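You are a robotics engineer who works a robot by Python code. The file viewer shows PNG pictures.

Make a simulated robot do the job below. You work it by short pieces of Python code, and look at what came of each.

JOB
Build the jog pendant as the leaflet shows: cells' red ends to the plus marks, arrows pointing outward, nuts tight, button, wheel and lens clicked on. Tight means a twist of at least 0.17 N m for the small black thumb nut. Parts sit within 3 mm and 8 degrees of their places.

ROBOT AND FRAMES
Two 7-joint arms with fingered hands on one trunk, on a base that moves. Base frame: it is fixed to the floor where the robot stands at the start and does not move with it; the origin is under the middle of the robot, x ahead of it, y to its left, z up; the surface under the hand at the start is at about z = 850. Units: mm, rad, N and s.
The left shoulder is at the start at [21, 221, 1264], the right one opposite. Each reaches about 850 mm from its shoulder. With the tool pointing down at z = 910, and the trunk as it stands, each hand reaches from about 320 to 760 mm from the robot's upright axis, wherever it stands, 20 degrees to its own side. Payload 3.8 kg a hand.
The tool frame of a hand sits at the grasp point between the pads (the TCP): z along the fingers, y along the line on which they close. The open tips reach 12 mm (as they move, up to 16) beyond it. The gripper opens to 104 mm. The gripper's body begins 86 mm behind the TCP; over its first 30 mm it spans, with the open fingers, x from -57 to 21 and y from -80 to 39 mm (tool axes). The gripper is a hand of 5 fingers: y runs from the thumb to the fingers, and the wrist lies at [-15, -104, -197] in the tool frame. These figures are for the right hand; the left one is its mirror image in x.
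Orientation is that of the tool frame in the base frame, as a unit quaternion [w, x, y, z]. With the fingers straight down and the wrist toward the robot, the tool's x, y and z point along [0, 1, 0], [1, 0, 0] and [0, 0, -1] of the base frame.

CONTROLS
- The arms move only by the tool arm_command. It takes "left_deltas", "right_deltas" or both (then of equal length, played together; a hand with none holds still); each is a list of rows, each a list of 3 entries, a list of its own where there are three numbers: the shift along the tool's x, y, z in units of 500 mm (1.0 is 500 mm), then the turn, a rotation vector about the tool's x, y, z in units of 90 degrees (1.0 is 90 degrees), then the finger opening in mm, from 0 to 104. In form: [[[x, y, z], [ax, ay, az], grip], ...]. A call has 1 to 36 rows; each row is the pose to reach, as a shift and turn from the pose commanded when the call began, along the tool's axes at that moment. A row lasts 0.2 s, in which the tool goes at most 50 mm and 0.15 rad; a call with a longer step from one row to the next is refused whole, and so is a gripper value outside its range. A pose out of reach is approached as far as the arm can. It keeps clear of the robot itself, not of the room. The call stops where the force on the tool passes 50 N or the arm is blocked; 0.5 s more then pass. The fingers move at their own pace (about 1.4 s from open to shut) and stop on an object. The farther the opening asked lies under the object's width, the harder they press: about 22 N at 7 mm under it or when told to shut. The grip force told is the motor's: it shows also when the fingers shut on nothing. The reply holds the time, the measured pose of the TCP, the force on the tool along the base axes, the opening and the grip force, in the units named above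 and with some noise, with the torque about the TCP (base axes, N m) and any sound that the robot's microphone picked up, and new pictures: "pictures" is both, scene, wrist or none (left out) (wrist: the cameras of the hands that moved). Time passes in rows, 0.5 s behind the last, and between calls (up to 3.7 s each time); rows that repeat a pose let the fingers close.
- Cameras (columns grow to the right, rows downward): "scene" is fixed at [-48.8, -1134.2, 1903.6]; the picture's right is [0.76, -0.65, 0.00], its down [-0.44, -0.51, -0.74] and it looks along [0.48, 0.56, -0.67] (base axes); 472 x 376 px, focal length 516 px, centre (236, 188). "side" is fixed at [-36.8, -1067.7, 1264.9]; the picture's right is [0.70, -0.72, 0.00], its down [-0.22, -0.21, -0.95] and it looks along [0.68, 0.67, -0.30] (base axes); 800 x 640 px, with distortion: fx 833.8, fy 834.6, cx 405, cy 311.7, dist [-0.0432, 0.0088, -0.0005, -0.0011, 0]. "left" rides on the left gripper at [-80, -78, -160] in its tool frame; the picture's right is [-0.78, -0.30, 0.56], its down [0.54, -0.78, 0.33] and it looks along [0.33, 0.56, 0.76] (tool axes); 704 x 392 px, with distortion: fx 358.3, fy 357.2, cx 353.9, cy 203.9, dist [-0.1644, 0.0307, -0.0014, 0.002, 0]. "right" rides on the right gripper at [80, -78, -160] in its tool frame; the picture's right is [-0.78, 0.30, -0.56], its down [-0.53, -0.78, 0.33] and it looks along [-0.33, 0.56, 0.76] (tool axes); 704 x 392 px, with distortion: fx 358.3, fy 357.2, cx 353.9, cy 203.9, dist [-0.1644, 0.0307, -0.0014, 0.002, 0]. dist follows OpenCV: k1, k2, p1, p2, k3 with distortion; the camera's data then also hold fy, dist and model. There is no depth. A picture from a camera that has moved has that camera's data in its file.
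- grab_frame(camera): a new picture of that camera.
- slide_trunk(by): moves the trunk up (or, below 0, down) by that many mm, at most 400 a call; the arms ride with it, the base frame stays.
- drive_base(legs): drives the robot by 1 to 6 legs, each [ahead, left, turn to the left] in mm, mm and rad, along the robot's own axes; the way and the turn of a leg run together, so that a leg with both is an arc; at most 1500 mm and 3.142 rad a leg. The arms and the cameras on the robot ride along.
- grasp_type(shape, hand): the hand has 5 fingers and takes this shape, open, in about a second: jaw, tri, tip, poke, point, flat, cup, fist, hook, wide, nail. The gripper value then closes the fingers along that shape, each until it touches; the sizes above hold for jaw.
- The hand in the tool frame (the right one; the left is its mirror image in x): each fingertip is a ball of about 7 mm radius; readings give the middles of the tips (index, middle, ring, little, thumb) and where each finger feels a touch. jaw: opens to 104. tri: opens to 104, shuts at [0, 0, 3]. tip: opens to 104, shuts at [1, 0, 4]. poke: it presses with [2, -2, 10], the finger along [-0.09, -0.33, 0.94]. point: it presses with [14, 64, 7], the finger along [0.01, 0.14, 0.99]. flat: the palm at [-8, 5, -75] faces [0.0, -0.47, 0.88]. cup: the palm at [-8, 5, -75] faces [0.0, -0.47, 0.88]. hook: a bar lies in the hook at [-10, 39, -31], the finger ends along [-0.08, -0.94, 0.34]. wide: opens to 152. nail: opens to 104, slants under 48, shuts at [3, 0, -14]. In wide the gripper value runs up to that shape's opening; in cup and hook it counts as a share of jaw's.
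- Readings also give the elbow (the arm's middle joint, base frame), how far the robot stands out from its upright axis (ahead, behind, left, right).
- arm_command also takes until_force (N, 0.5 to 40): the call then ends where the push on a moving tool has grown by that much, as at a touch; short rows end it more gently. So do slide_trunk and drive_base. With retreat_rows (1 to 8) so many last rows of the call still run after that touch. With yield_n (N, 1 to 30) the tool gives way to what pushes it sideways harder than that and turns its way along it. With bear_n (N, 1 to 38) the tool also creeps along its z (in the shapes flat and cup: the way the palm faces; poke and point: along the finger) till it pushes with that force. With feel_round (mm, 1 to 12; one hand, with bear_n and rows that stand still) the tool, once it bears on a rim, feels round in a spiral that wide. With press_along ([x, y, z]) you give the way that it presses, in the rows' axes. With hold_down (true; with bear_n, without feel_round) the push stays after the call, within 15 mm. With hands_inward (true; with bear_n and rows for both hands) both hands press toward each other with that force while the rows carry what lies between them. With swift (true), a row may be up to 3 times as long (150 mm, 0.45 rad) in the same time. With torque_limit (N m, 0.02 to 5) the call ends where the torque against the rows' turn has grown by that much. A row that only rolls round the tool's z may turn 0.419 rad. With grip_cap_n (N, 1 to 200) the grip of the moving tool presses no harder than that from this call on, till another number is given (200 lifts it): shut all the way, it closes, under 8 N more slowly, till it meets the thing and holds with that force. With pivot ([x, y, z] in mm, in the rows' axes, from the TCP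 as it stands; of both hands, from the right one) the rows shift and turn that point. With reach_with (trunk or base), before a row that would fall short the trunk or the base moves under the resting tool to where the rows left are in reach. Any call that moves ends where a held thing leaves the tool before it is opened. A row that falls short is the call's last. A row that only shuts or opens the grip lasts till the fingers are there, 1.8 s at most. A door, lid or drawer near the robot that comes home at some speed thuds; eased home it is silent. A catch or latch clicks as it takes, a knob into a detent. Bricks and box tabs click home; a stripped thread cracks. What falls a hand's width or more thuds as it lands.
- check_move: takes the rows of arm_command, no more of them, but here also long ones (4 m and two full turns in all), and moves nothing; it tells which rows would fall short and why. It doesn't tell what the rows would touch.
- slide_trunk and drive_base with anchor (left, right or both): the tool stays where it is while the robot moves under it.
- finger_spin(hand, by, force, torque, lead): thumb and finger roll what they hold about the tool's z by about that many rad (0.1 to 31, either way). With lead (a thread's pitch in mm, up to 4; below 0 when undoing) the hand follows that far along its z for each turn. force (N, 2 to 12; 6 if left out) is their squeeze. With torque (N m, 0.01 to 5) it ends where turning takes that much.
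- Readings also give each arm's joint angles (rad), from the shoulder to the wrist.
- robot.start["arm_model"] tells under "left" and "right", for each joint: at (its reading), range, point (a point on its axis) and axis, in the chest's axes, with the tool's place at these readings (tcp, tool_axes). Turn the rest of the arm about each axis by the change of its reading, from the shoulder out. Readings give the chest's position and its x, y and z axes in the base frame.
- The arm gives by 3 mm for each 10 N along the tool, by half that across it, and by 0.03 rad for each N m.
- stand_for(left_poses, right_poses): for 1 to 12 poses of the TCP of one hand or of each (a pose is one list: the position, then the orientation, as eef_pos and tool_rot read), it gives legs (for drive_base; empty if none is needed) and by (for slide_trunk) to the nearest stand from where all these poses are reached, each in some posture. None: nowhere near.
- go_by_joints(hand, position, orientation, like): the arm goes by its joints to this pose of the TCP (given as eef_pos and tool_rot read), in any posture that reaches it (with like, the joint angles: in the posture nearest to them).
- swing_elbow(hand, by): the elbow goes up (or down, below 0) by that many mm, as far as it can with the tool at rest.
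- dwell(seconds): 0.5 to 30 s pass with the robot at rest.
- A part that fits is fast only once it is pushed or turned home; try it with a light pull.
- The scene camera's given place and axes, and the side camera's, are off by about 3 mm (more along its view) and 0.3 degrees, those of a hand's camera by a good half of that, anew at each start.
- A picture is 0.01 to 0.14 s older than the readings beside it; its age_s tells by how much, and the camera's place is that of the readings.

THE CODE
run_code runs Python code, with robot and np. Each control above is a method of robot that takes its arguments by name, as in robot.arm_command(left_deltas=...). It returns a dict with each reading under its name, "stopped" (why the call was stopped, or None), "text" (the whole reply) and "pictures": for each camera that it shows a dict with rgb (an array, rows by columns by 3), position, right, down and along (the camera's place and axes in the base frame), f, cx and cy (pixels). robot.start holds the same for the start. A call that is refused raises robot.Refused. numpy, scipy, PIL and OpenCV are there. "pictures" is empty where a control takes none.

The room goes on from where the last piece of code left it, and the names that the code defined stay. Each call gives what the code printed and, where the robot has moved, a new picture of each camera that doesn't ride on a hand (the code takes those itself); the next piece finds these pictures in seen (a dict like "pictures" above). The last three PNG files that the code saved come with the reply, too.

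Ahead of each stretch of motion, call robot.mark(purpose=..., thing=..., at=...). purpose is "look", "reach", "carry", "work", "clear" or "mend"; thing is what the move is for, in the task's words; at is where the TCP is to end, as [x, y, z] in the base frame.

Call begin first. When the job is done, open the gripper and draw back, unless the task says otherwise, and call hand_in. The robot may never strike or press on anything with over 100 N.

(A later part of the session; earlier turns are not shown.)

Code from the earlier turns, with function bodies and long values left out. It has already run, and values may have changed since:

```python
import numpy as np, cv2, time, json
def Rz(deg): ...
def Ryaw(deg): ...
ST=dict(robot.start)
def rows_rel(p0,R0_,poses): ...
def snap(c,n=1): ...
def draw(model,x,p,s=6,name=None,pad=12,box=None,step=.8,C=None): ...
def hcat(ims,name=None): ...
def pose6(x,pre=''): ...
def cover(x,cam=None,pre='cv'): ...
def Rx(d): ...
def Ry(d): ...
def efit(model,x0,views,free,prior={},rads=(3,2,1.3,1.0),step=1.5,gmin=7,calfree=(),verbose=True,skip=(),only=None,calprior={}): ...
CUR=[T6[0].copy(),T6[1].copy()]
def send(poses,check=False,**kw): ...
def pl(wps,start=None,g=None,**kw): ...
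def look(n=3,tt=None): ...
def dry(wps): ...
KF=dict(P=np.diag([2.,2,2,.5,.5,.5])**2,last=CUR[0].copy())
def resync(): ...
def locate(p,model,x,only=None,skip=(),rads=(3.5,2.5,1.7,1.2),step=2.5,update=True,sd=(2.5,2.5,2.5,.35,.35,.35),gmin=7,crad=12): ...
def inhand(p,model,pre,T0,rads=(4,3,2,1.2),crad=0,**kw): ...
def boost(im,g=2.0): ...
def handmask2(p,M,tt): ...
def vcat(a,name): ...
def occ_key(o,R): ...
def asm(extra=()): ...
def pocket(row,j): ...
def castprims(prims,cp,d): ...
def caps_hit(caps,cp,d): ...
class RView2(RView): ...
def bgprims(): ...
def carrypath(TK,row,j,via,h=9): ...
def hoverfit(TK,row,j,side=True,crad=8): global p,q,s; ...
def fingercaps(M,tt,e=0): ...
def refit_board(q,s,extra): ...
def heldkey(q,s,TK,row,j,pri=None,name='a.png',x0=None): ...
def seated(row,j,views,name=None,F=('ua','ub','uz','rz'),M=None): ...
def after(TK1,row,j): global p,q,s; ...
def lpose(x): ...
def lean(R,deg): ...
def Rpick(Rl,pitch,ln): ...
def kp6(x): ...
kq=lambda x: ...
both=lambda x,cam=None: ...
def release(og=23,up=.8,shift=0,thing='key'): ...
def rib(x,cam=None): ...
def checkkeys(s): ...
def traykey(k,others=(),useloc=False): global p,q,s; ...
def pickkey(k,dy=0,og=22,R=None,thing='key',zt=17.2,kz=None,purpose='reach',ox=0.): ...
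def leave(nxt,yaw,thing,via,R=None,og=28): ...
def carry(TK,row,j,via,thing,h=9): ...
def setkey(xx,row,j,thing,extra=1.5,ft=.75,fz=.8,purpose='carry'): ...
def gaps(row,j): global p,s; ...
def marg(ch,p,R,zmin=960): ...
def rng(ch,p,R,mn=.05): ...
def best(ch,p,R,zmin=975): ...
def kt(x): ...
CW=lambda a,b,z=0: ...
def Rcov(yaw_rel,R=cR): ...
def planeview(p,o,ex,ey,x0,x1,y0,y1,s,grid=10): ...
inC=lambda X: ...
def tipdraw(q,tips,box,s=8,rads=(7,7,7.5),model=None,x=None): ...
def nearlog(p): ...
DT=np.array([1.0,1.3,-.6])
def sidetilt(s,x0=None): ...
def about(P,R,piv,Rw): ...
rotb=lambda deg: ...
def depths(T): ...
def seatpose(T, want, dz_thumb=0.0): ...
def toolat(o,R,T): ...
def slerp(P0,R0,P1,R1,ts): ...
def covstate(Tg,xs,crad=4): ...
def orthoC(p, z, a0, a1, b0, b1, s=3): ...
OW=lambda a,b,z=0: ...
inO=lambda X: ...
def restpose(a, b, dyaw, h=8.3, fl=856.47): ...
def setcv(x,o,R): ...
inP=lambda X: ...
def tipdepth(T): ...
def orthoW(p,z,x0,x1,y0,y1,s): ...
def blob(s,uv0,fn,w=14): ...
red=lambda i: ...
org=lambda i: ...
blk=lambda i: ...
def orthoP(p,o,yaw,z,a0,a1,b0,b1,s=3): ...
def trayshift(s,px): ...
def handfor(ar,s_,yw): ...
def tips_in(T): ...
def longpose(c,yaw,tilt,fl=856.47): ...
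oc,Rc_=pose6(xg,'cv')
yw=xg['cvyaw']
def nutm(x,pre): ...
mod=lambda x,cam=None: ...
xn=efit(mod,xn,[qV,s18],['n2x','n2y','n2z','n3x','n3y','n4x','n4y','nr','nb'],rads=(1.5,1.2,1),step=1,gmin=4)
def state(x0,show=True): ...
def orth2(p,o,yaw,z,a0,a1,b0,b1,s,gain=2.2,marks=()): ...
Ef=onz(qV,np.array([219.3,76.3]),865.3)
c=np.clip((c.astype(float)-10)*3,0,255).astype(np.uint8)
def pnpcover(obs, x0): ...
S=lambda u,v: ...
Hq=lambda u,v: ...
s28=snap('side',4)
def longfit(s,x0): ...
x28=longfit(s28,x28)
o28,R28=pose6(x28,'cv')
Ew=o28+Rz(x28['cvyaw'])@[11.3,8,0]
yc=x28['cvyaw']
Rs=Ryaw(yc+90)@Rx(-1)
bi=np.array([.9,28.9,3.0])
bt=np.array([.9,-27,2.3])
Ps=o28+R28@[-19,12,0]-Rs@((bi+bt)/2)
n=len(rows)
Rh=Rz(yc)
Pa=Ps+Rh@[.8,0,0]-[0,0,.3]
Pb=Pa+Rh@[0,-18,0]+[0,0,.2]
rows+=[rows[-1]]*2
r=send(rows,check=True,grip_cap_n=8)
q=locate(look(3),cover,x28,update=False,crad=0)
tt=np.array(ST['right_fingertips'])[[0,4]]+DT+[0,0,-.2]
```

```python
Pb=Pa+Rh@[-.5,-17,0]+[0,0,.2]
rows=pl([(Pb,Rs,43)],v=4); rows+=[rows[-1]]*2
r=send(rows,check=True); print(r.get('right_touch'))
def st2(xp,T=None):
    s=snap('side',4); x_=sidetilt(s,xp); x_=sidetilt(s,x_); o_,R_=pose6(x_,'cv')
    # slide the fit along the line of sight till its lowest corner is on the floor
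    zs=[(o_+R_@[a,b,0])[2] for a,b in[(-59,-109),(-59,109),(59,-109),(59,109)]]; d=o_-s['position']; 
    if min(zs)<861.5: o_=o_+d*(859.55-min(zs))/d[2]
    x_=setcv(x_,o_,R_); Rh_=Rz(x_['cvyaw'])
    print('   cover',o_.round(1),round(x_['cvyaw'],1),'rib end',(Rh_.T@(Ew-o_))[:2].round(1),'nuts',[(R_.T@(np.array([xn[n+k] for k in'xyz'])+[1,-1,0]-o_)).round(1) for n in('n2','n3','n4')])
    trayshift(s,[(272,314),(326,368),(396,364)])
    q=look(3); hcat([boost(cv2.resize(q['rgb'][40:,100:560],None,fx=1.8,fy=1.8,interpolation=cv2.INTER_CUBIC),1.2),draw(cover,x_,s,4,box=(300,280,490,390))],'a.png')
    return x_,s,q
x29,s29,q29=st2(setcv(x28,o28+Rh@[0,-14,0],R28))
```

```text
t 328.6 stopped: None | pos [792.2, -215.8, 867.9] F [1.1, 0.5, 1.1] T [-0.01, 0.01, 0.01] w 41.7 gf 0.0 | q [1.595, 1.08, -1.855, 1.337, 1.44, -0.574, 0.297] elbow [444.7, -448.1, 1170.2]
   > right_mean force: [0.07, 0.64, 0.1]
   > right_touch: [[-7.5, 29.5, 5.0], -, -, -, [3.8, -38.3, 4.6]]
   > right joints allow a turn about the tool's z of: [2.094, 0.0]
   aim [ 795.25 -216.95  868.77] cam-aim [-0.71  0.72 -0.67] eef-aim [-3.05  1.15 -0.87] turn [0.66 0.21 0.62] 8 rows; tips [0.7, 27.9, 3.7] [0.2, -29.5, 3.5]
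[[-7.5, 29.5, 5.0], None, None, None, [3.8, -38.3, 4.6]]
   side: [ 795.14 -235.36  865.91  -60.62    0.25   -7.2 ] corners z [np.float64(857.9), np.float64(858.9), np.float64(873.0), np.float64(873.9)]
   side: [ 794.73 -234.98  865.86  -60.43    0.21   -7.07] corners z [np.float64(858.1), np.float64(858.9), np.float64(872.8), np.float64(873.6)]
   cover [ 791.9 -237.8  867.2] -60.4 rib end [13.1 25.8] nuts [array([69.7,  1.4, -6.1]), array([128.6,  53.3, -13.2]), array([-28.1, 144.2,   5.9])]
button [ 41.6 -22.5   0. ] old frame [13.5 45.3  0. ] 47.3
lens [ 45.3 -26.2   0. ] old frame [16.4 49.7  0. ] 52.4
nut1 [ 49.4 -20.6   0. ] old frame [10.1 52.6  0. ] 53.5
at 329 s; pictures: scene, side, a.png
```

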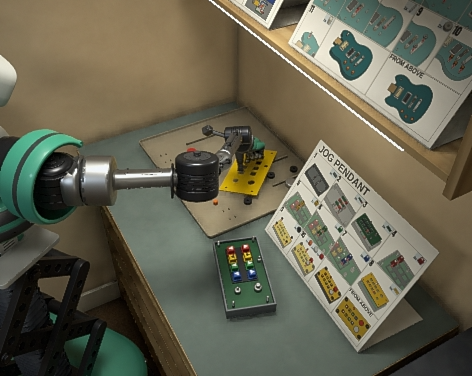

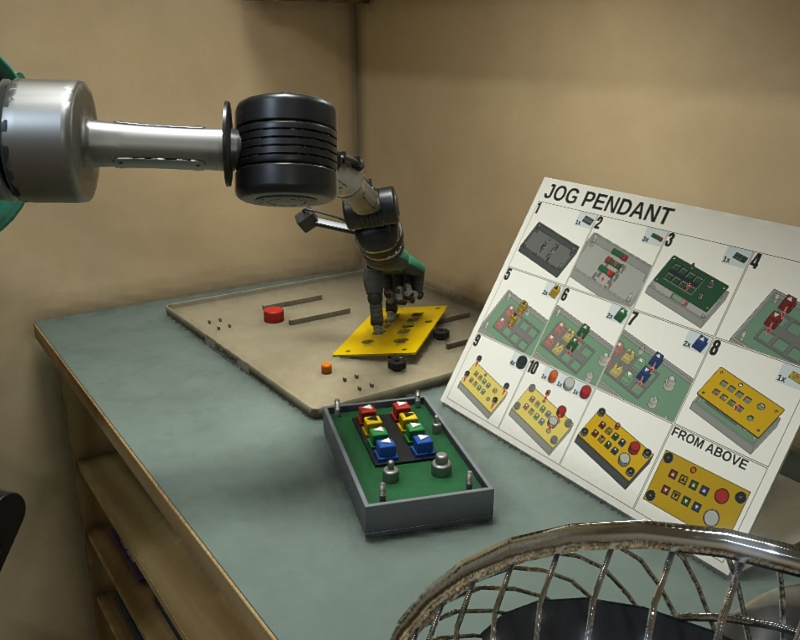

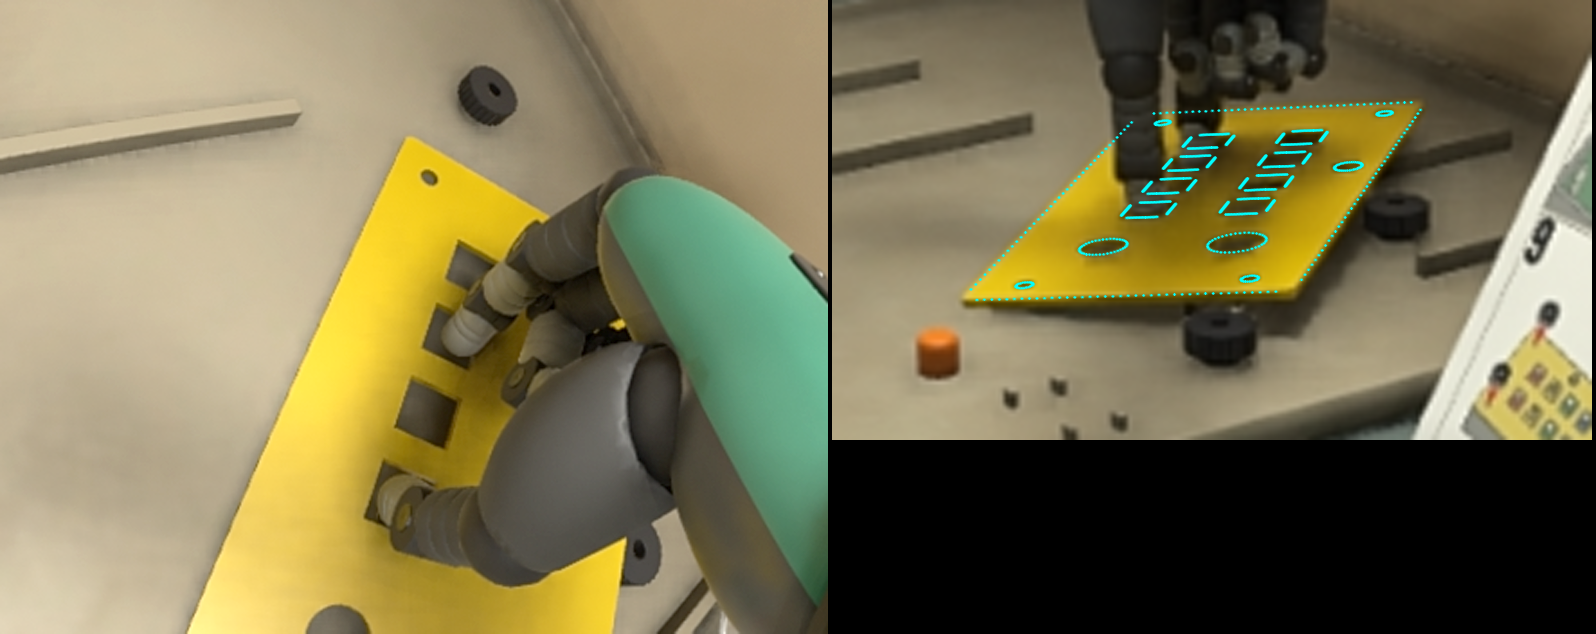

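```python
o29=np.array([792.9,-236.9,867.]); y29=-60.4
Pc,Rcur=CUR[0].copy(),CUR[1].copy(); rel=Rz(y29).T@(Pc-o29); print(rel,(Rz(y29).T@(Ew-o29))[:2])
def hf(ar,s_,y,dr=(0,0),dy=0,z=None):
    c=Ew-Rz(y)@[ar,s_,0]; p=c+Rz(y)@[rel[0]+dr[0],rel[1]+dr[1],0]; p[2]=Pc[2] if z is None else z
    return p,Rz(y-y29+dy)@Rcur,43
n1=np.array([697,-337.5,870]); n4=np.array([903,-141.5,870])
W=[(12.8,24.3,-60.4),(8.5,25,-73),(2.5,23.5,-88),(1,20,-92)]
for (a0,s0,y0),(a1,s1,y1) in zip(W[:-1],W[1:]):
    for t in(0,.33,.67):
        ar,s_,y=a0+(a1-a0)*t,s0+(s1-s0)*t,y0+(y1-y0)*t; c=Ew-Rz(y)@[ar,s_,0]
        d=lambda n:np.linalg.norm(np.maximum(np.abs((Rz(y).T@(n-c))[:2])-[57,107],0))-3-12
        print(round(y,1),'nut4 gap',round(d(n4),1),'nut1 gap',round(d(n1),1))
wp=[hf(*w) for w in W[1:]]
robot.mark(purpose='mend',thing='yellow cover',at=wp[-1][0].round(1).tolist())
rows=pl(wp,v=4.5,w=.05,rnd=5); rows+=[rows[-1]]*2
r=send(rows,check=True); print(r.get('right_touch'))
c=Ew-Rz(-92)@[1,20,0]; c[2]=867.8
x30,s30,q30=st2(setcv(x29,c,Rz(-92)@Ry(-7)))
```

```text
[-16.19  11.9    1.77] [13.42 24.52]
-60.4 nut4 gap 20.6 nut1 gap 11.3
-64.6 nut4 gap 17.5 nut1 gap 8.7
-68.8 nut4 gap 13.7 nut1 gap 5.4
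-73 nut4 gap 9.4 nut1 gap 4.9
-78.0 nut4 gap 6.5 nut1 gap 9.9
-83.0 nut4 gap 9.9 nut1 gap 18.1
-88 nut4 gap 17.6 nut1 gap 27.2
-89.3 nut4 gap 20.0 nut1 gap 29.6
-90.7 nut4 gap 22.4 nut1 gap 32.0
t 331.7 stopped: None | pos [810.9, -218.4, 867.4] F [-0.8, -0.7, -0.2] T [0.0, -0.03, -0.01] w 40.8 gf 0.0 | q [1.618, 0.97, -1.883, 1.335, 0.984, -0.846, 1.182] elbow [456.9, -418.6, 1174.8]
   > right_mean force: [-1.03, 0.31, 0.92]
   > right_touch: [[-0.8, 36.1, 1.6], -, -, -, [-1.8, -36.4, 2.2]]
   > right joints allow a turn about the tool's z of: [1.396, -0.524]
   aim [ 813.36 -219.    868.77] cam-aim [-2.07  0.62 -1.79] eef-aim [-2.46  0.6  -1.37] turn [0.53 0.09 0.53] 15 rows; tips [0.7, 27.9, 3.7] [-0.5, -28.8, 3.3]
[[-0.8, 36.1, 1.6], None, None, None, [-1.8, -36.4, 2.2]]
   side: [ 800.15 -234.02  867.78  -93.48    1.66   -5.49] corners z [np.float64(858.9), np.float64(865.2), np.float64(870.4), np.float64(876.7)]
   side: [ 799.82 -233.71  867.77  -93.32    1.62   -5.44] corners z [np.float64(859.0), np.float64(865.2), np.float64(870.4), np.float64(876.5)]
   cover [ 798.9 -234.6  868.2] -93.3 rib end [ 0.6 22. ] nuts [array([61.3, 32.2, -5.3]), array([ 82.8, 108. ,  -9.1]), array([-98.2,  98.9,   8.4])]
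button [ 42.  -22.1   0. ] old frame [13.  45.6  0. ] 47.5
lens [ 45.7 -26.1   0. ] old frame [16.2 50.   0. ] 52.6
nut1 [ 46.9 -24.7   0. ] old frame [14.7 50.9  0. ] 53.0
at 332 s; pictures: scene, side, a.png
```

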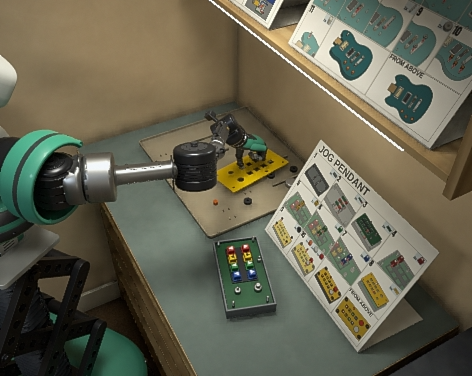

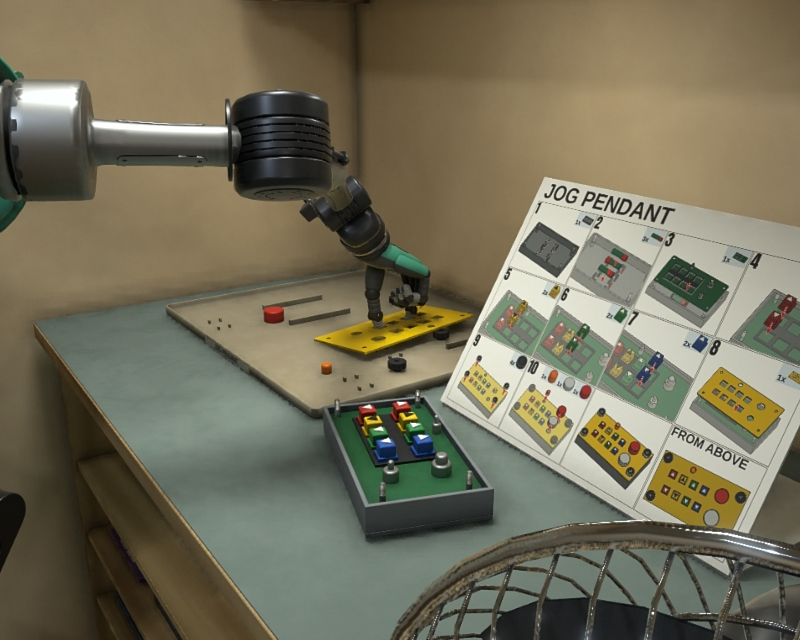

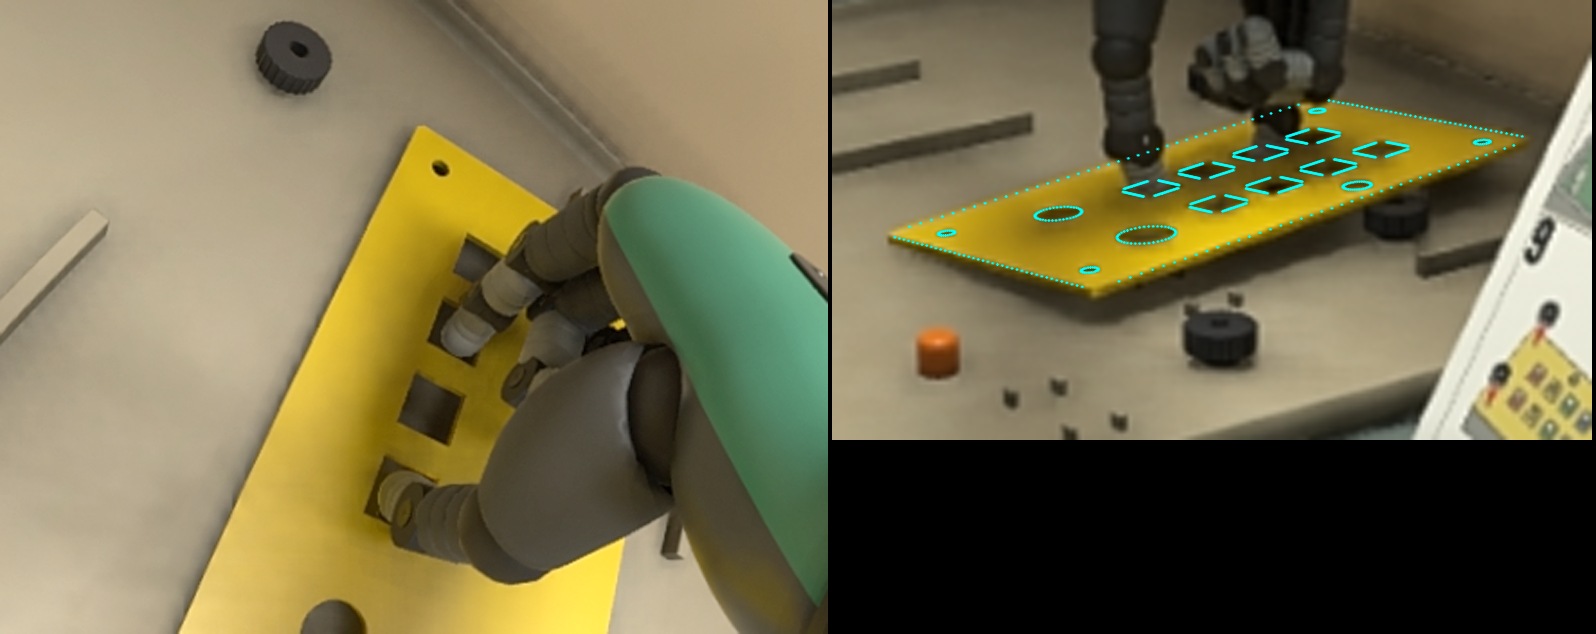

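```python
o30,R30=pose6(x30,'cv'); y29=x30['cvyaw']; Pc,Rcur=CUR[0].copy(),CUR[1].copy(); rel=Rz(y29).T@(Pc-o30); print(rel)
wp=[hf(-2,8,-96,z=Pc[2]+.7),hf(-5,-9,-98,dr=(0,.5),z=Pc[2]+1.5)]
robot.mark(purpose='mend',thing='yellow cover',at=wp[-1][0].round(1).tolist())
rows=pl(wp,v=5,w=.05,rnd=5); rows+=[rows[-1]]*2
r=send(rows,check=True); print(r.get('right_touch'))
c=Ew-Rz(-98)@[-5,-9,0]; c[2]=868.8
x31,s31,q31=st2(setcv(x30,c,Rz(-98)@Ry(-5)))
```

```text
[-16.44  13.52   0.57]
t 333.9 stopped: None | pos [843.0, -229.4, 869.2] F [-0.8, 1.0, 0.6] T [0.01, 0.03, -0.04] w 40.9 gf 0.0 | q [1.592, 0.88, -1.854, 1.14, 1.054, -0.845, 1.131] elbow [466.2, -395.5, 1166.7]
   > right_mean force: [-0.48, 0.14, 0.26]
   > right_touch: [[0.2, 35.8, 5.2], -, -, -, [-2.9, -35.2, 3.2]]
   > right joints allow a turn about the tool's z of: [1.047, -1.222]
   aim [ 845.24 -228.33  870.27] cam-aim [-2.12 -0.75 -1.05] eef-aim [-2.24 -1.07 -1.07] turn [0.7  0.21 0.89] 10 rows; tips [0.7, 27.9, 3.7] [0.7, -28.9, 3.7]
[[0.2, 35.8, 5.2], None, None, None, [-2.9, -35.2, 3.2]]
   side: [ 828.85 -242.45  869.14  -98.69    0.02   -4.72] corners z [np.float64(864.2), np.float64(864.2), np.float64(874.0), np.float64(874.1)]
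   side: [ 828.75 -242.37  869.14  -98.64    0.01   -4.72] corners z [np.float64(864.2), np.float64(864.2), np.float64(874.1), np.float64(874.1)]
   cover [ 828.7 -242.4  869.1] -98.6 rib end [-4.7 -8.7] nuts [array([54.9,  7.3, -4. ]), array([69.3, 84.8, -4.8]), array([-110.3,   58.4,   10. ])]
button [ 42.1 -22.1   0. ] old frame [13.  45.7  0. ] 47.5
lens [ 45.6 -25.9   0. ] old frame [16.1 49.9  0. ] 52.5
nut1 [ 47.  -24.6   0. ] old frame [14.5 51.1  0. ] 53.1
at 334 s; pictures: scene, side, a.png
```

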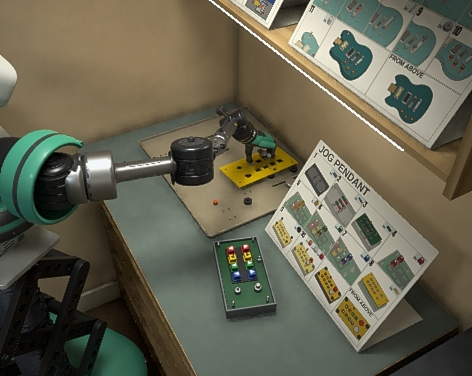

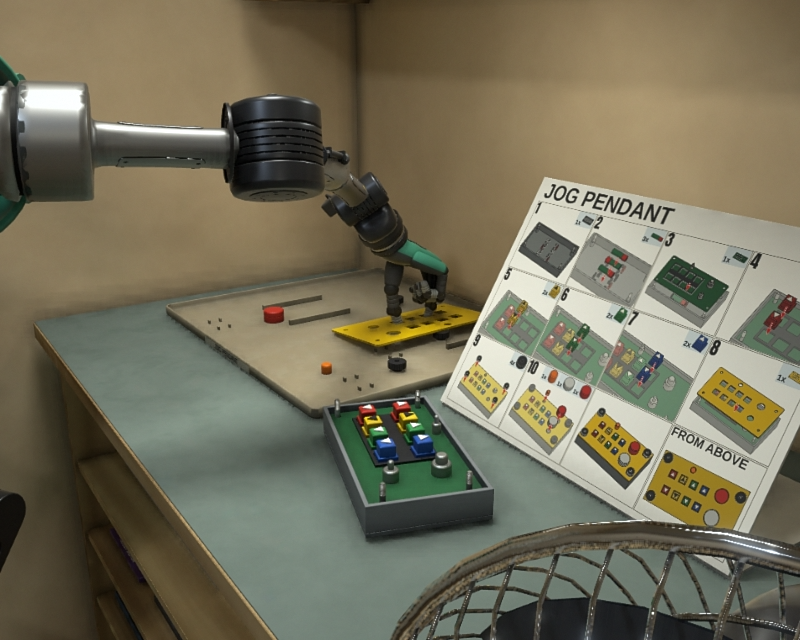

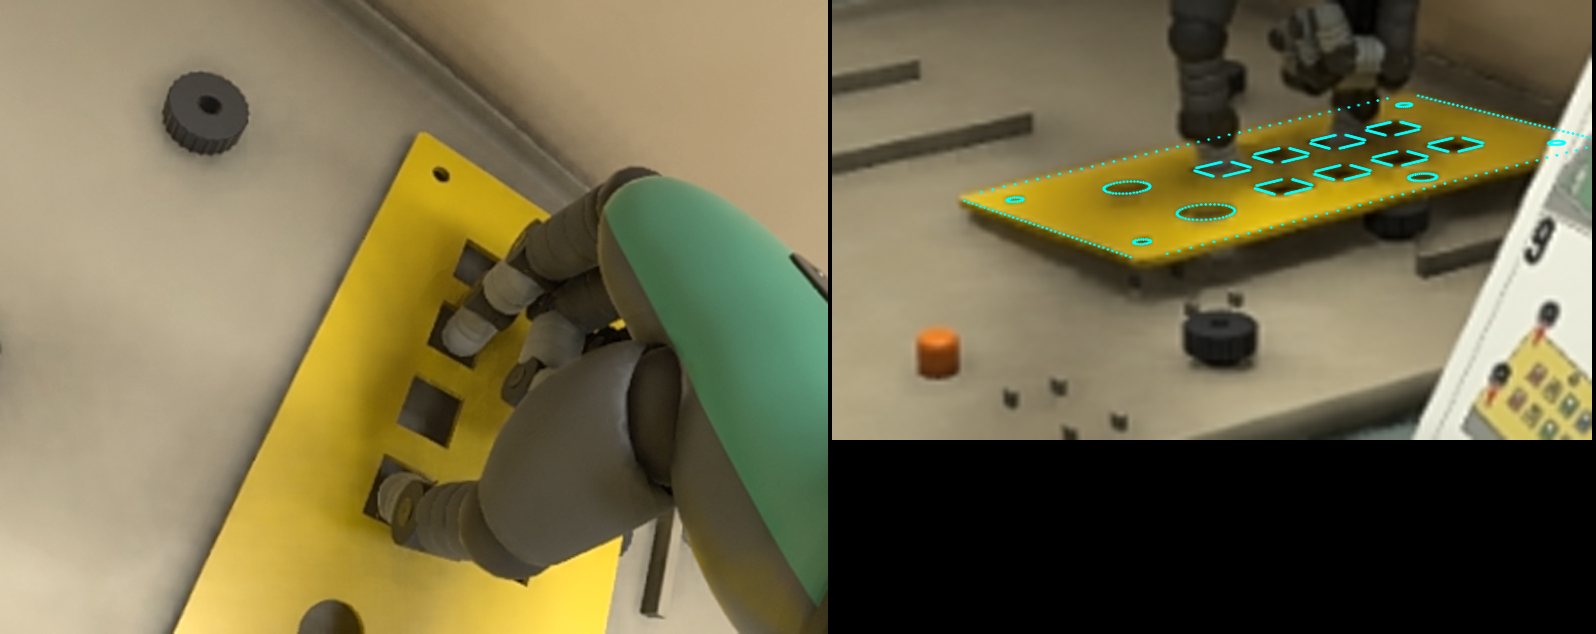

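```python
q=locate(look(3),cover,x31,update=False,crad=5)
o31,R31=pose6(x31,'cv'); y31=x31['cvyaw']
Rg=Ryaw(y31+34.5)@Rx(-5.7)
bi=np.array([1.5,22.5,3.0]); bt=np.array([1.5,-20.5,1.9])
Pg=o31+R31@[-.25,-2.25,0]-Rg@((bi+bt)/2); Pg[2]=856.5+9.5-(Rg@bt)[2]
print(Pg,[(R31.T@(Pg+Rg@b-o31)).round(1) for b in(bi,bt)])
CUR[0]=q['T'][0].copy(); KF['last']=CUR[0].copy()
P0_=CUR[0].copy()
rows=pl([(P0_+[0,0,7],CUR[1],39),(P0_+[0,0,15],CUR[1],37)],v=7,rnd=0,ease=False)
rest=pl([(Pg+[0,0,14.5],Rg,28)],start=(P0_+[0,0,15],CUR[1]),g=37,v=10,w=.11); n=len(rest)
rows+=[(p+[0,0,3*np.sin(np.pi*(i+1)/n)],R,g) for i,(p,R,g) in enumerate(rest)]
c=robot.check_move(right_deltas=rows_rel(CUR[0],CUR[1],rows+[(Pg,Rg,28)])); print(len(rows),c['text'])
```

```text
[v73 n=146 e=0.15]
   cal v73 [ 1.88  2.7  -0.64  0.12 -0.5  -0.47] sd [0.78 0.53 0.24 0.14 0.21 0.14]
   true-aim [-2.21 -1.07 -0.08] turn [0.21 0.3  0.6 ]
[ 824.67 -241.32  869.93] [array([17.4,  9.9, -1.4]), array([-18.1, -14.4,  -1.7])]
13 every row is in reach
right fingertips at the last pose, as now bent (base frame): [[837.0, -264.0, 867.0], [813.0, -236.0, 915.0], [797.0, -239.0, 924.0], [786.0, -243.0, 930.0], [812.0, -214.0, 862.0]]
at 334 s; pictures: scene, side
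```

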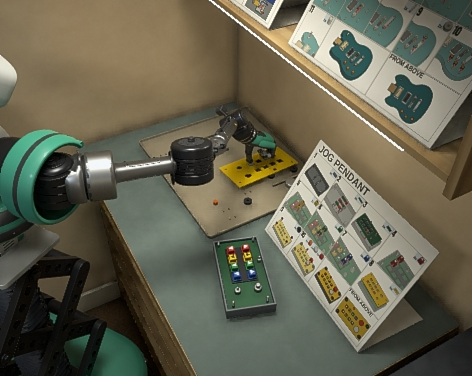

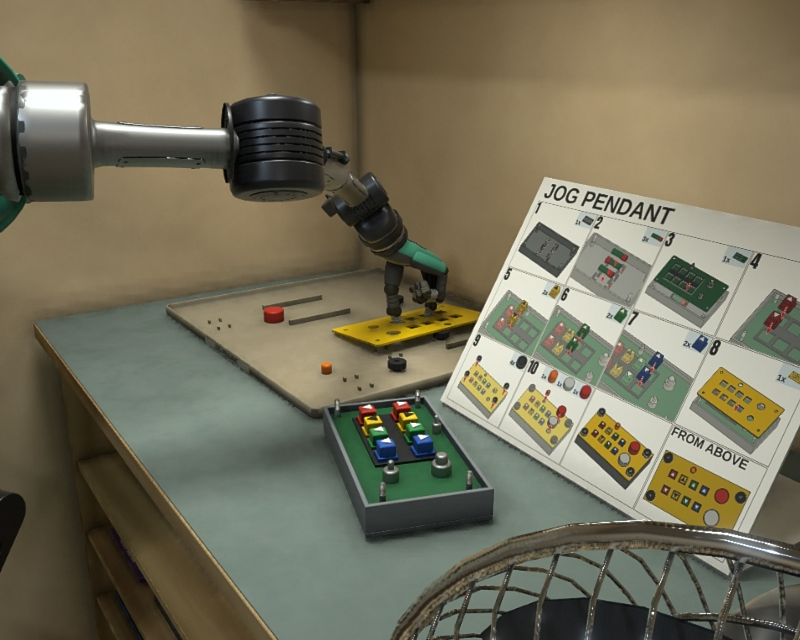

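```python
rows[1]=(rows[1][0],rows[1][1],35); rows=rows[:2]+[(p,R,31.5 if i==0 else 28) for i,(p,R,g) in enumerate(rows[2:])]
robot.mark(purpose='reach',thing='yellow cover',at=Pg.round(1).tolist())
r=send(rows); print(r.get('right_touch')); resync()
s32=snap('side',4); x32=sidetilt(s32,x31)
q=locate(look(3),cover,x31,update=True,crad=10)
tt=np.array(ST['right_fingertips'])[[0,4]]+DT+[0,0,-.2]
print([(R31.T@(q['T'][0]+q['T'][1]@t-[0,0,14.5]-o31)).round(1) for t in tt])
line=[Ew+(Ef+[1,-1,0]-Ew)*t for t in np.linspace(0,1,25)]
hcat([orth2(q,o31,y31,865.5,-70,90,-40,140,4,marks=line,gain=1.5),tipdraw(q,tt,(270,200,410,330),5,model=cover,x=x31)],'a.png');
```

```text
t 336.7 stopped: None | pos [825.2, -240.0, 884.0] F [0.5, -0.1, 0.3] T [-0.02, 0.03, 0.04] w 30.2 gf 0.2 | q [1.587, 0.574, -1.862, 0.846, 1.026, -1.48, 1.916] elbow [489.6, -306.3, 1158.1]
   > right joints allow a turn about the tool's z of: [0.175, -2.443]
   aim [ 824.67 -241.32  884.43] cam-aim [ 0.02  0.73 -1.89] eef-aim [ 0.53  1.32 -0.43] turn [0.55 0.08 0.56] 13 rows; tips [0.5, 20.8, 4.1] [1.0, -22.7, 3.5]
None
   side: [ 828.73 -242.36  869.19  -98.53   -0.     -4.58] corners z [np.float64(864.4), np.float64(864.4), np.float64(874.0), np.float64(874.0)]
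 [v74 n=324 e=0.18]
   cal v74 [ 1.09  0.87 -0.64 -0.19 -0.54 -0.43] sd [0.36 0.4  0.15 0.1  0.1  0.05]
   true-aim [-0.96  1.49 -0.33] turn [0.56 0.18 0.41]
[array([15.5,  8.7, -2.3]), array([-20.5, -15.8,  -2.6])]
at 337 s; pictures: scene, side, a.png
```

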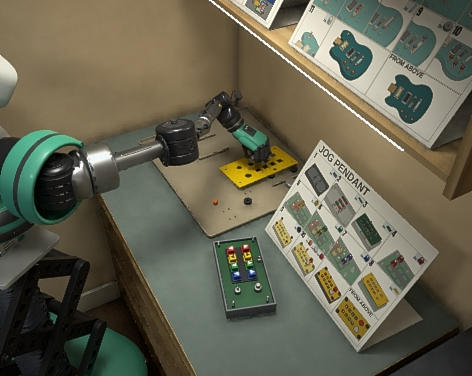

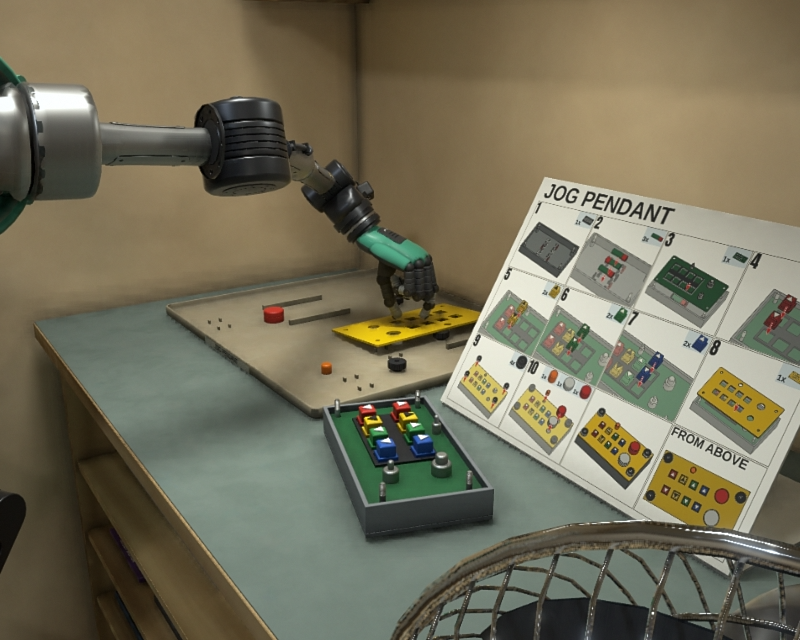

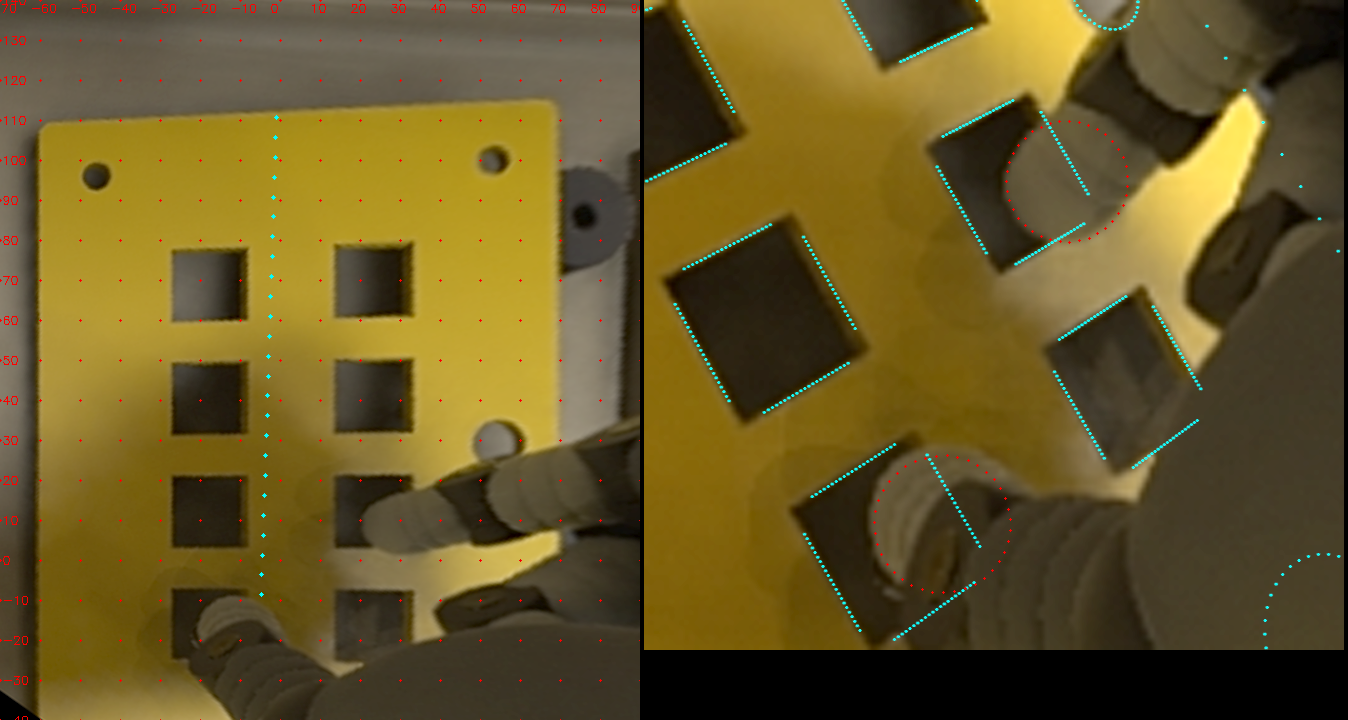

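```python
rows=pl([(Pg+[0,0,9],Rg,28),(Pg-[0,0,.3],Rg,28)],v=5,rnd=3); rows+=[rows[-1]]*2
r=send(rows,check=True); print(r.get('right_touch'))
Tg=(Rg.T@(o31-Pg),Rg.T@R31)
T33,xh=inhand(look(3),cover,'cv',Tg,crad=3,verbose=False); tt=tipdepth(T33)
s33=snap('side',4); x33=sidetilt(s33,x31)
q=look(3); hcat([tipdraw(q,tt,(280,190,410,340),6,model=cover,x=xh),draw(cover,x33,s33,4,box=(300,280,490,390))],'a.png');
```

```text
t 338.5 stopped: None | pos [825.3, -239.2, 867.6] F [-0.3, -0.1, 0.0] T [0.02, 0.01, 0.01] w 28.6 gf 4.2 | q [1.555, 0.553, -1.859, 0.803, 1.019, -1.45, 1.911] elbow [489.0, -300.4, 1154.6]
   > right_mean force: [-0.27, -0.07, 0.63]
   > right_touch: [[1.0, 14.6, 3.4], -, -, -, [1.9, -17.1, 3.8]]
   > right joints allow a turn about the tool's z of: [0.175, -1.571]
   aim [ 824.67 -241.32  869.63] cam-aim [ 2.28 -1.02  0.18] eef-aim [ 0.63  2.12 -2.03] turn [0.52 0.26 0.67] 7 rows; tips [0.0, 19.4, 4.5] [0.4, -20.2, 2.2]
[[1.0, 14.6, 3.4], None, None, None, [1.9, -17.1, 3.8]]
   in tool [4.05 1.95 0.44] moved [ 0.84 -0.68 -0.61] turned (part axes) [ 0.41 -0.24 -0.4 ]
   balls in cover [[17.13, 8.3, -2.24], [-15.62, -13.98, -2.07]]
   side: [ 828.57 -242.18  869.48  -98.54   -0.01   -4.29] corners z [np.float64(865.0), np.float64(865.0), np.float64(874.0), np.float64(873.9)]
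at 338 s; pictures: scene, side, a.png
```

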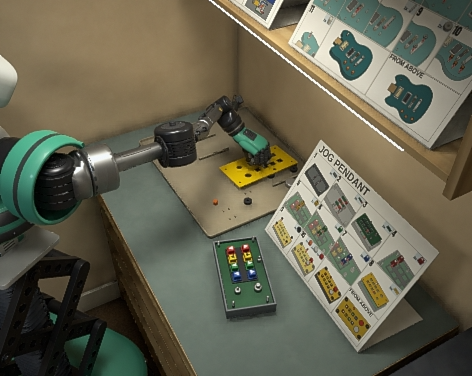

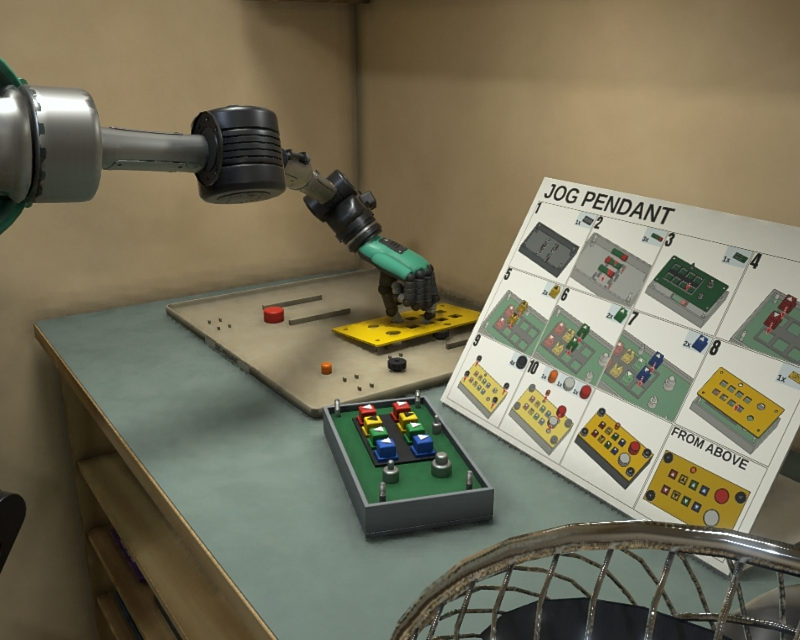

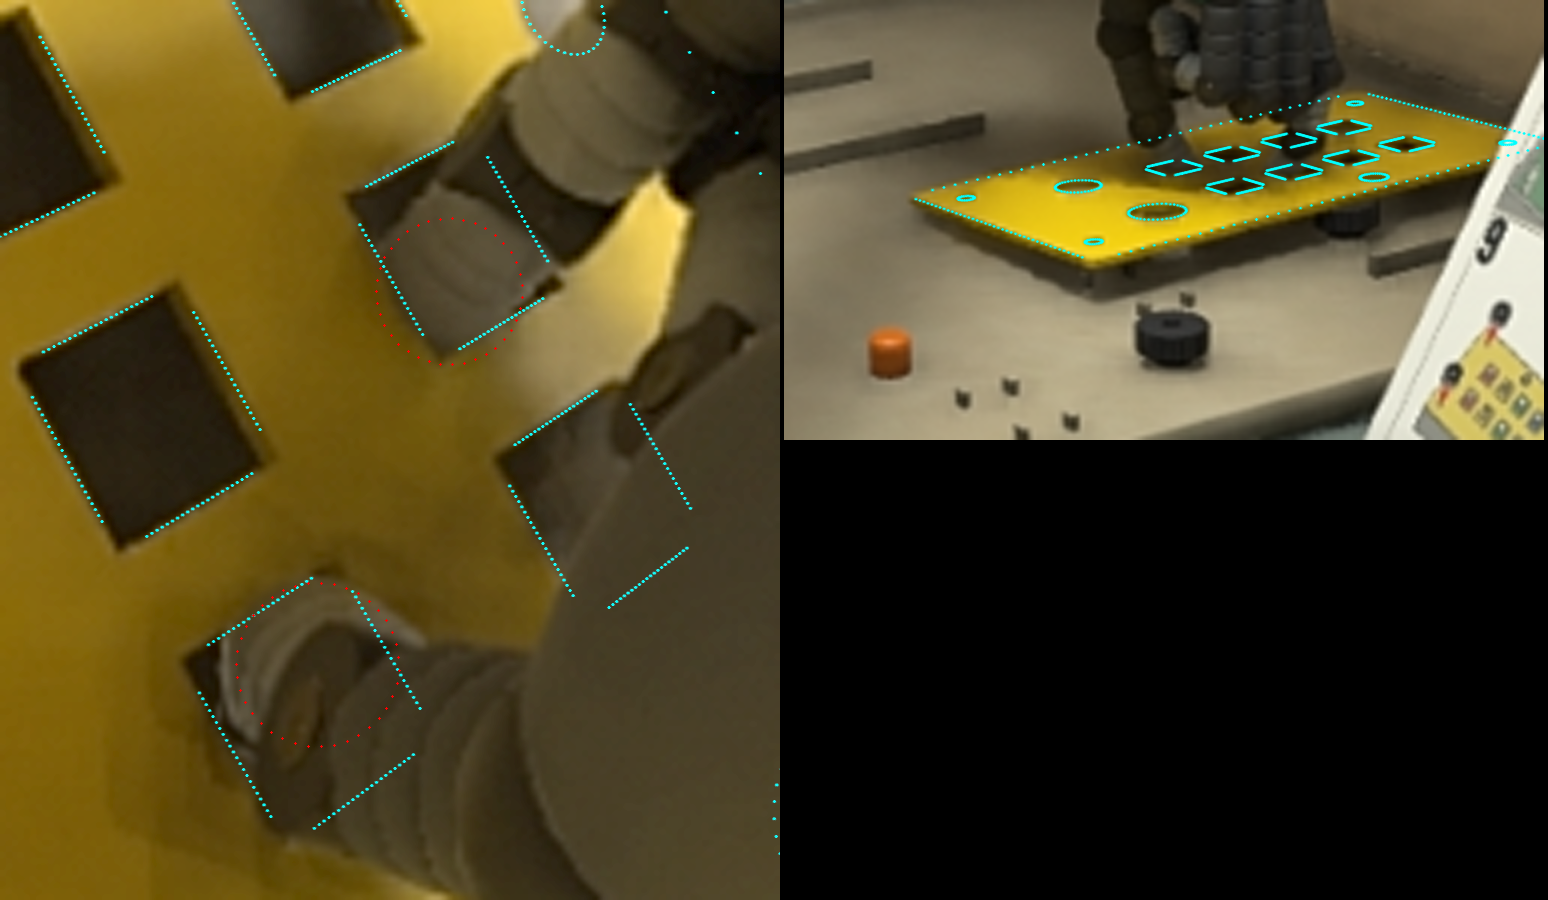

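```python
Pn,Rn=CUR[0].copy(),CUR[1]
robot.mark(purpose='carry',thing='yellow cover',at=(Pn+[0,0,6]).round(1).tolist())
r=send([(Pn,Rn,12)]*4,grip_cap_n=14); print(r.get('right_touch'))
T34,xh=inhand(look(3),cover,'cv',T33,verbose=False); tt=tipdepth(T34)
s34=snap('side',4); x34=sidetilt(s34,x33)
q=look(3); hcat([tipdraw(q,tt,(280,190,410,340),6,model=cover,x=xh),draw(cover,x34,s34,4,box=(300,280,490,390))],'a.png');
```

```text
t 339.4 stopped: None | pos [825.4, -239.3, 867.8] F [0.8, 0.5, 0.6] T [0.01, 0.01, 0.0] w 24.4 gf 6.4 | q [1.555, 0.553, -1.859, 0.803, 1.019, -1.452, 1.911] elbow [489.0, -300.4, 1154.6]
   > right_mean force: [-0.09, -0.09, 0.88]
   > right_touch: [[0.1, 13.5, 3.6], -, -, -, [0.9, -14.5, 3.3]]
   > right joints allow a turn about the tool's z of: [0.175, -1.571]
   aim [ 824.67 -241.32  869.63] cam-aim [ 2.28 -1.24  0.29] eef-aim [ 0.73  2.02 -1.83] turn [0.51 0.26 0.67] 4 rows; tips [0.0, 17.5, 3.4] [0.3, -19.6, 3.2]
[[0.1, 13.5, 3.6], None, None, None, [0.9, -14.5, 3.3]]
   in tool [4.05 1.8  0.72] moved [ 0.   -0.15  0.28] turned (part axes) [-0.04  0.    0.03]
   balls in cover [[15.7, 7.29, -2.0], [-14.95, -13.64, -1.79]]
   side: [ 828.5  -242.13  869.5   -98.49   -0.01   -4.26] corners z [np.float64(865.1), np.float64(865.0), np.float64(874.0), np.float64(873.9)]
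at 339 s; pictures: scene, side, a.png
```

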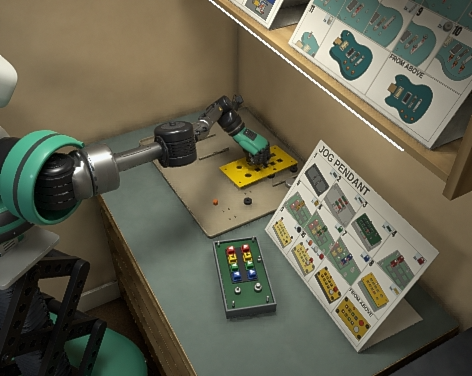

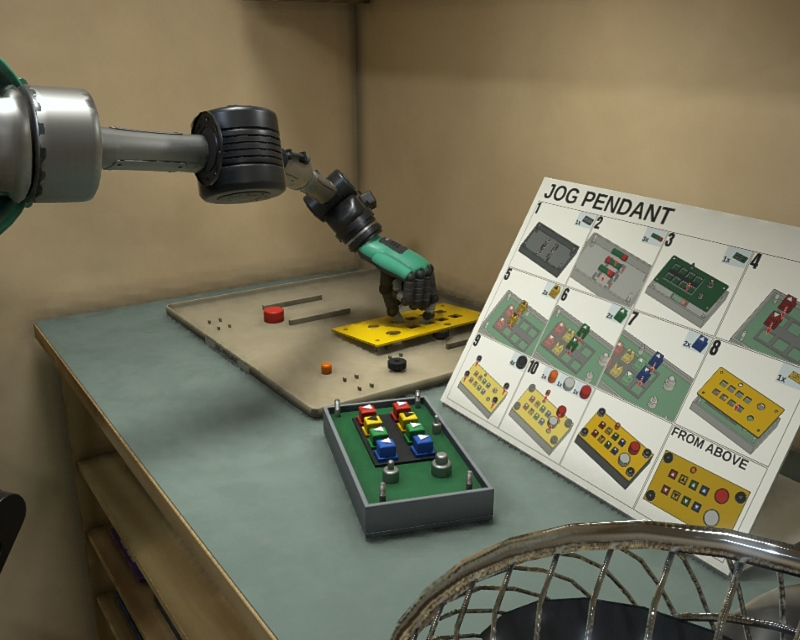

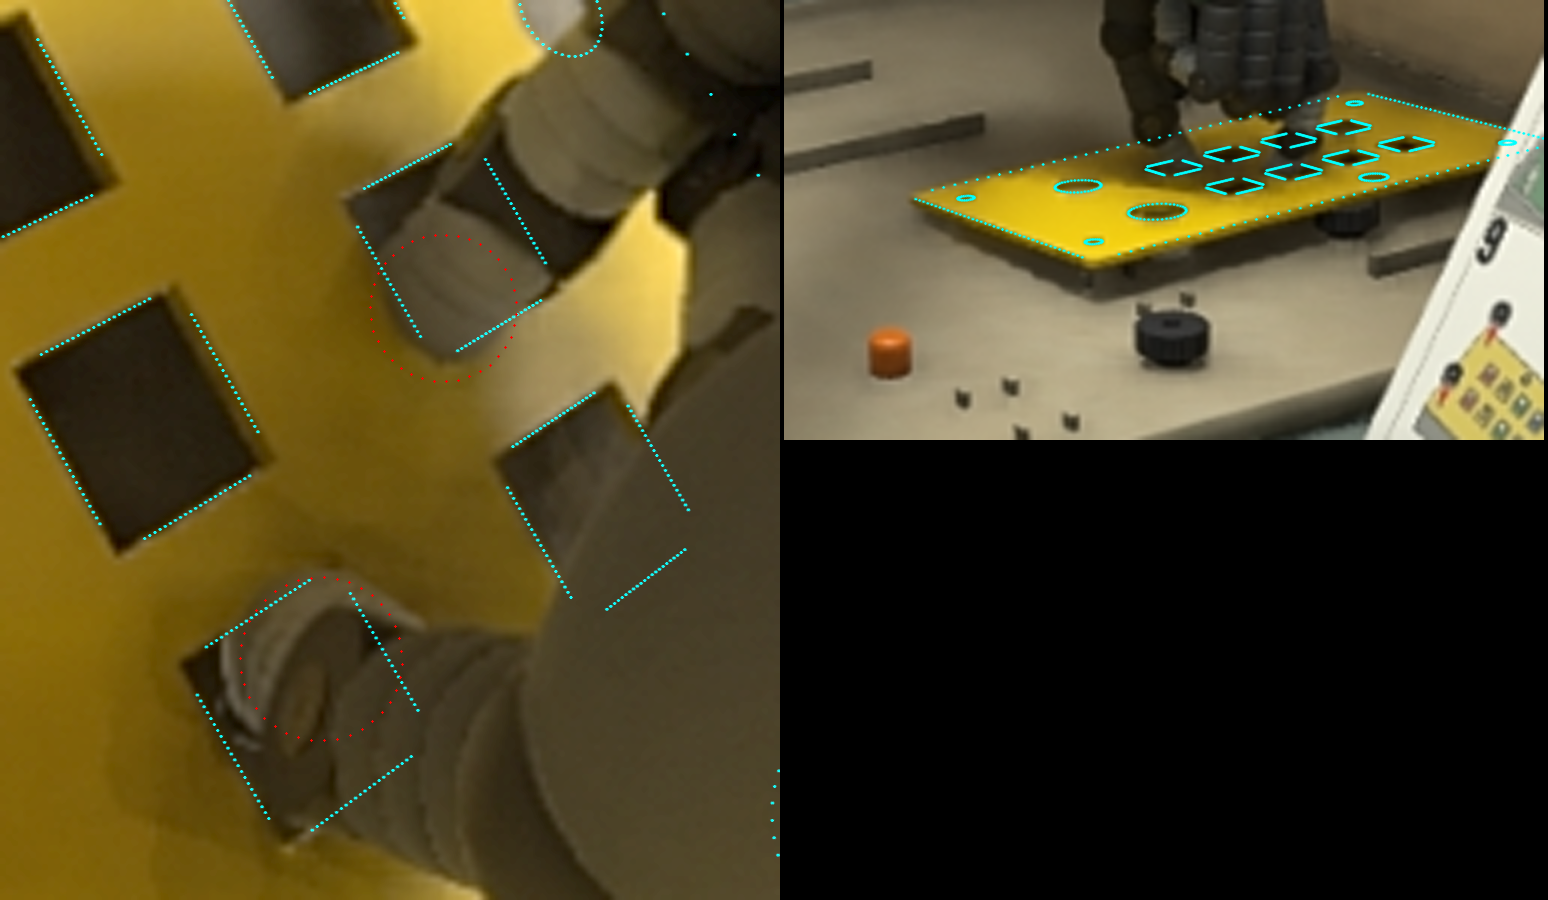

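```python
r=send([(Pn,Rn,8)]*4,grip_cap_n=14); print(r.get('right_touch'))
T35,xh=inhand(look(3),cover,'cv',T34,verbose=False); tt=tipdepth(T35)
s35=snap('side',4); x35=sidetilt(s35,x34)
```

```text
t 340.4 stopped: None | pos [825.4, -239.2, 867.7] F [0.2, -0.7, 0.9] T [0.0, 0.0, 0.0] w 24.4 gf 6.2 | q [1.555, 0.553, -1.859, 0.803, 1.019, -1.452, 1.911] elbow [489.0, -300.4, 1154.6]
   > right_mean force: [-0.11, -0.12, 0.71]
   > right_touch: [[1.1, 13.7, 4.0], -, -, -, [1.1, -15.9, 3.5]]
   > right joints allow a turn about the tool's z of: [0.175, -1.571]
   aim [ 824.67 -241.32  869.63] cam-aim [ 2.28 -1.15  0.3 ] eef-aim [ 0.73  2.12 -1.93] turn [0.51 0.26 0.67] 4 rows; tips [0.0, 17.5, 3.4] [0.3, -19.6, 3.2]
[[1.1, 13.7, 4.0], None, None, None, [1.1, -15.9, 3.5]]
   in tool [4.06 1.84 0.7 ] moved [ 0.01  0.04 -0.02] turned (part axes) [-0.01  0.   -0.02]
   balls in cover [[15.67, 7.26, -2.02], [-14.98, -13.67, -1.81]]
   side: [ 828.47 -242.1   869.5   -98.51   -0.01   -4.25] corners z [np.float64(865.1), np.float64(865.0), np.float64(874.0), np.float64(873.9)]
at 340 s; pictures: scene, side
```

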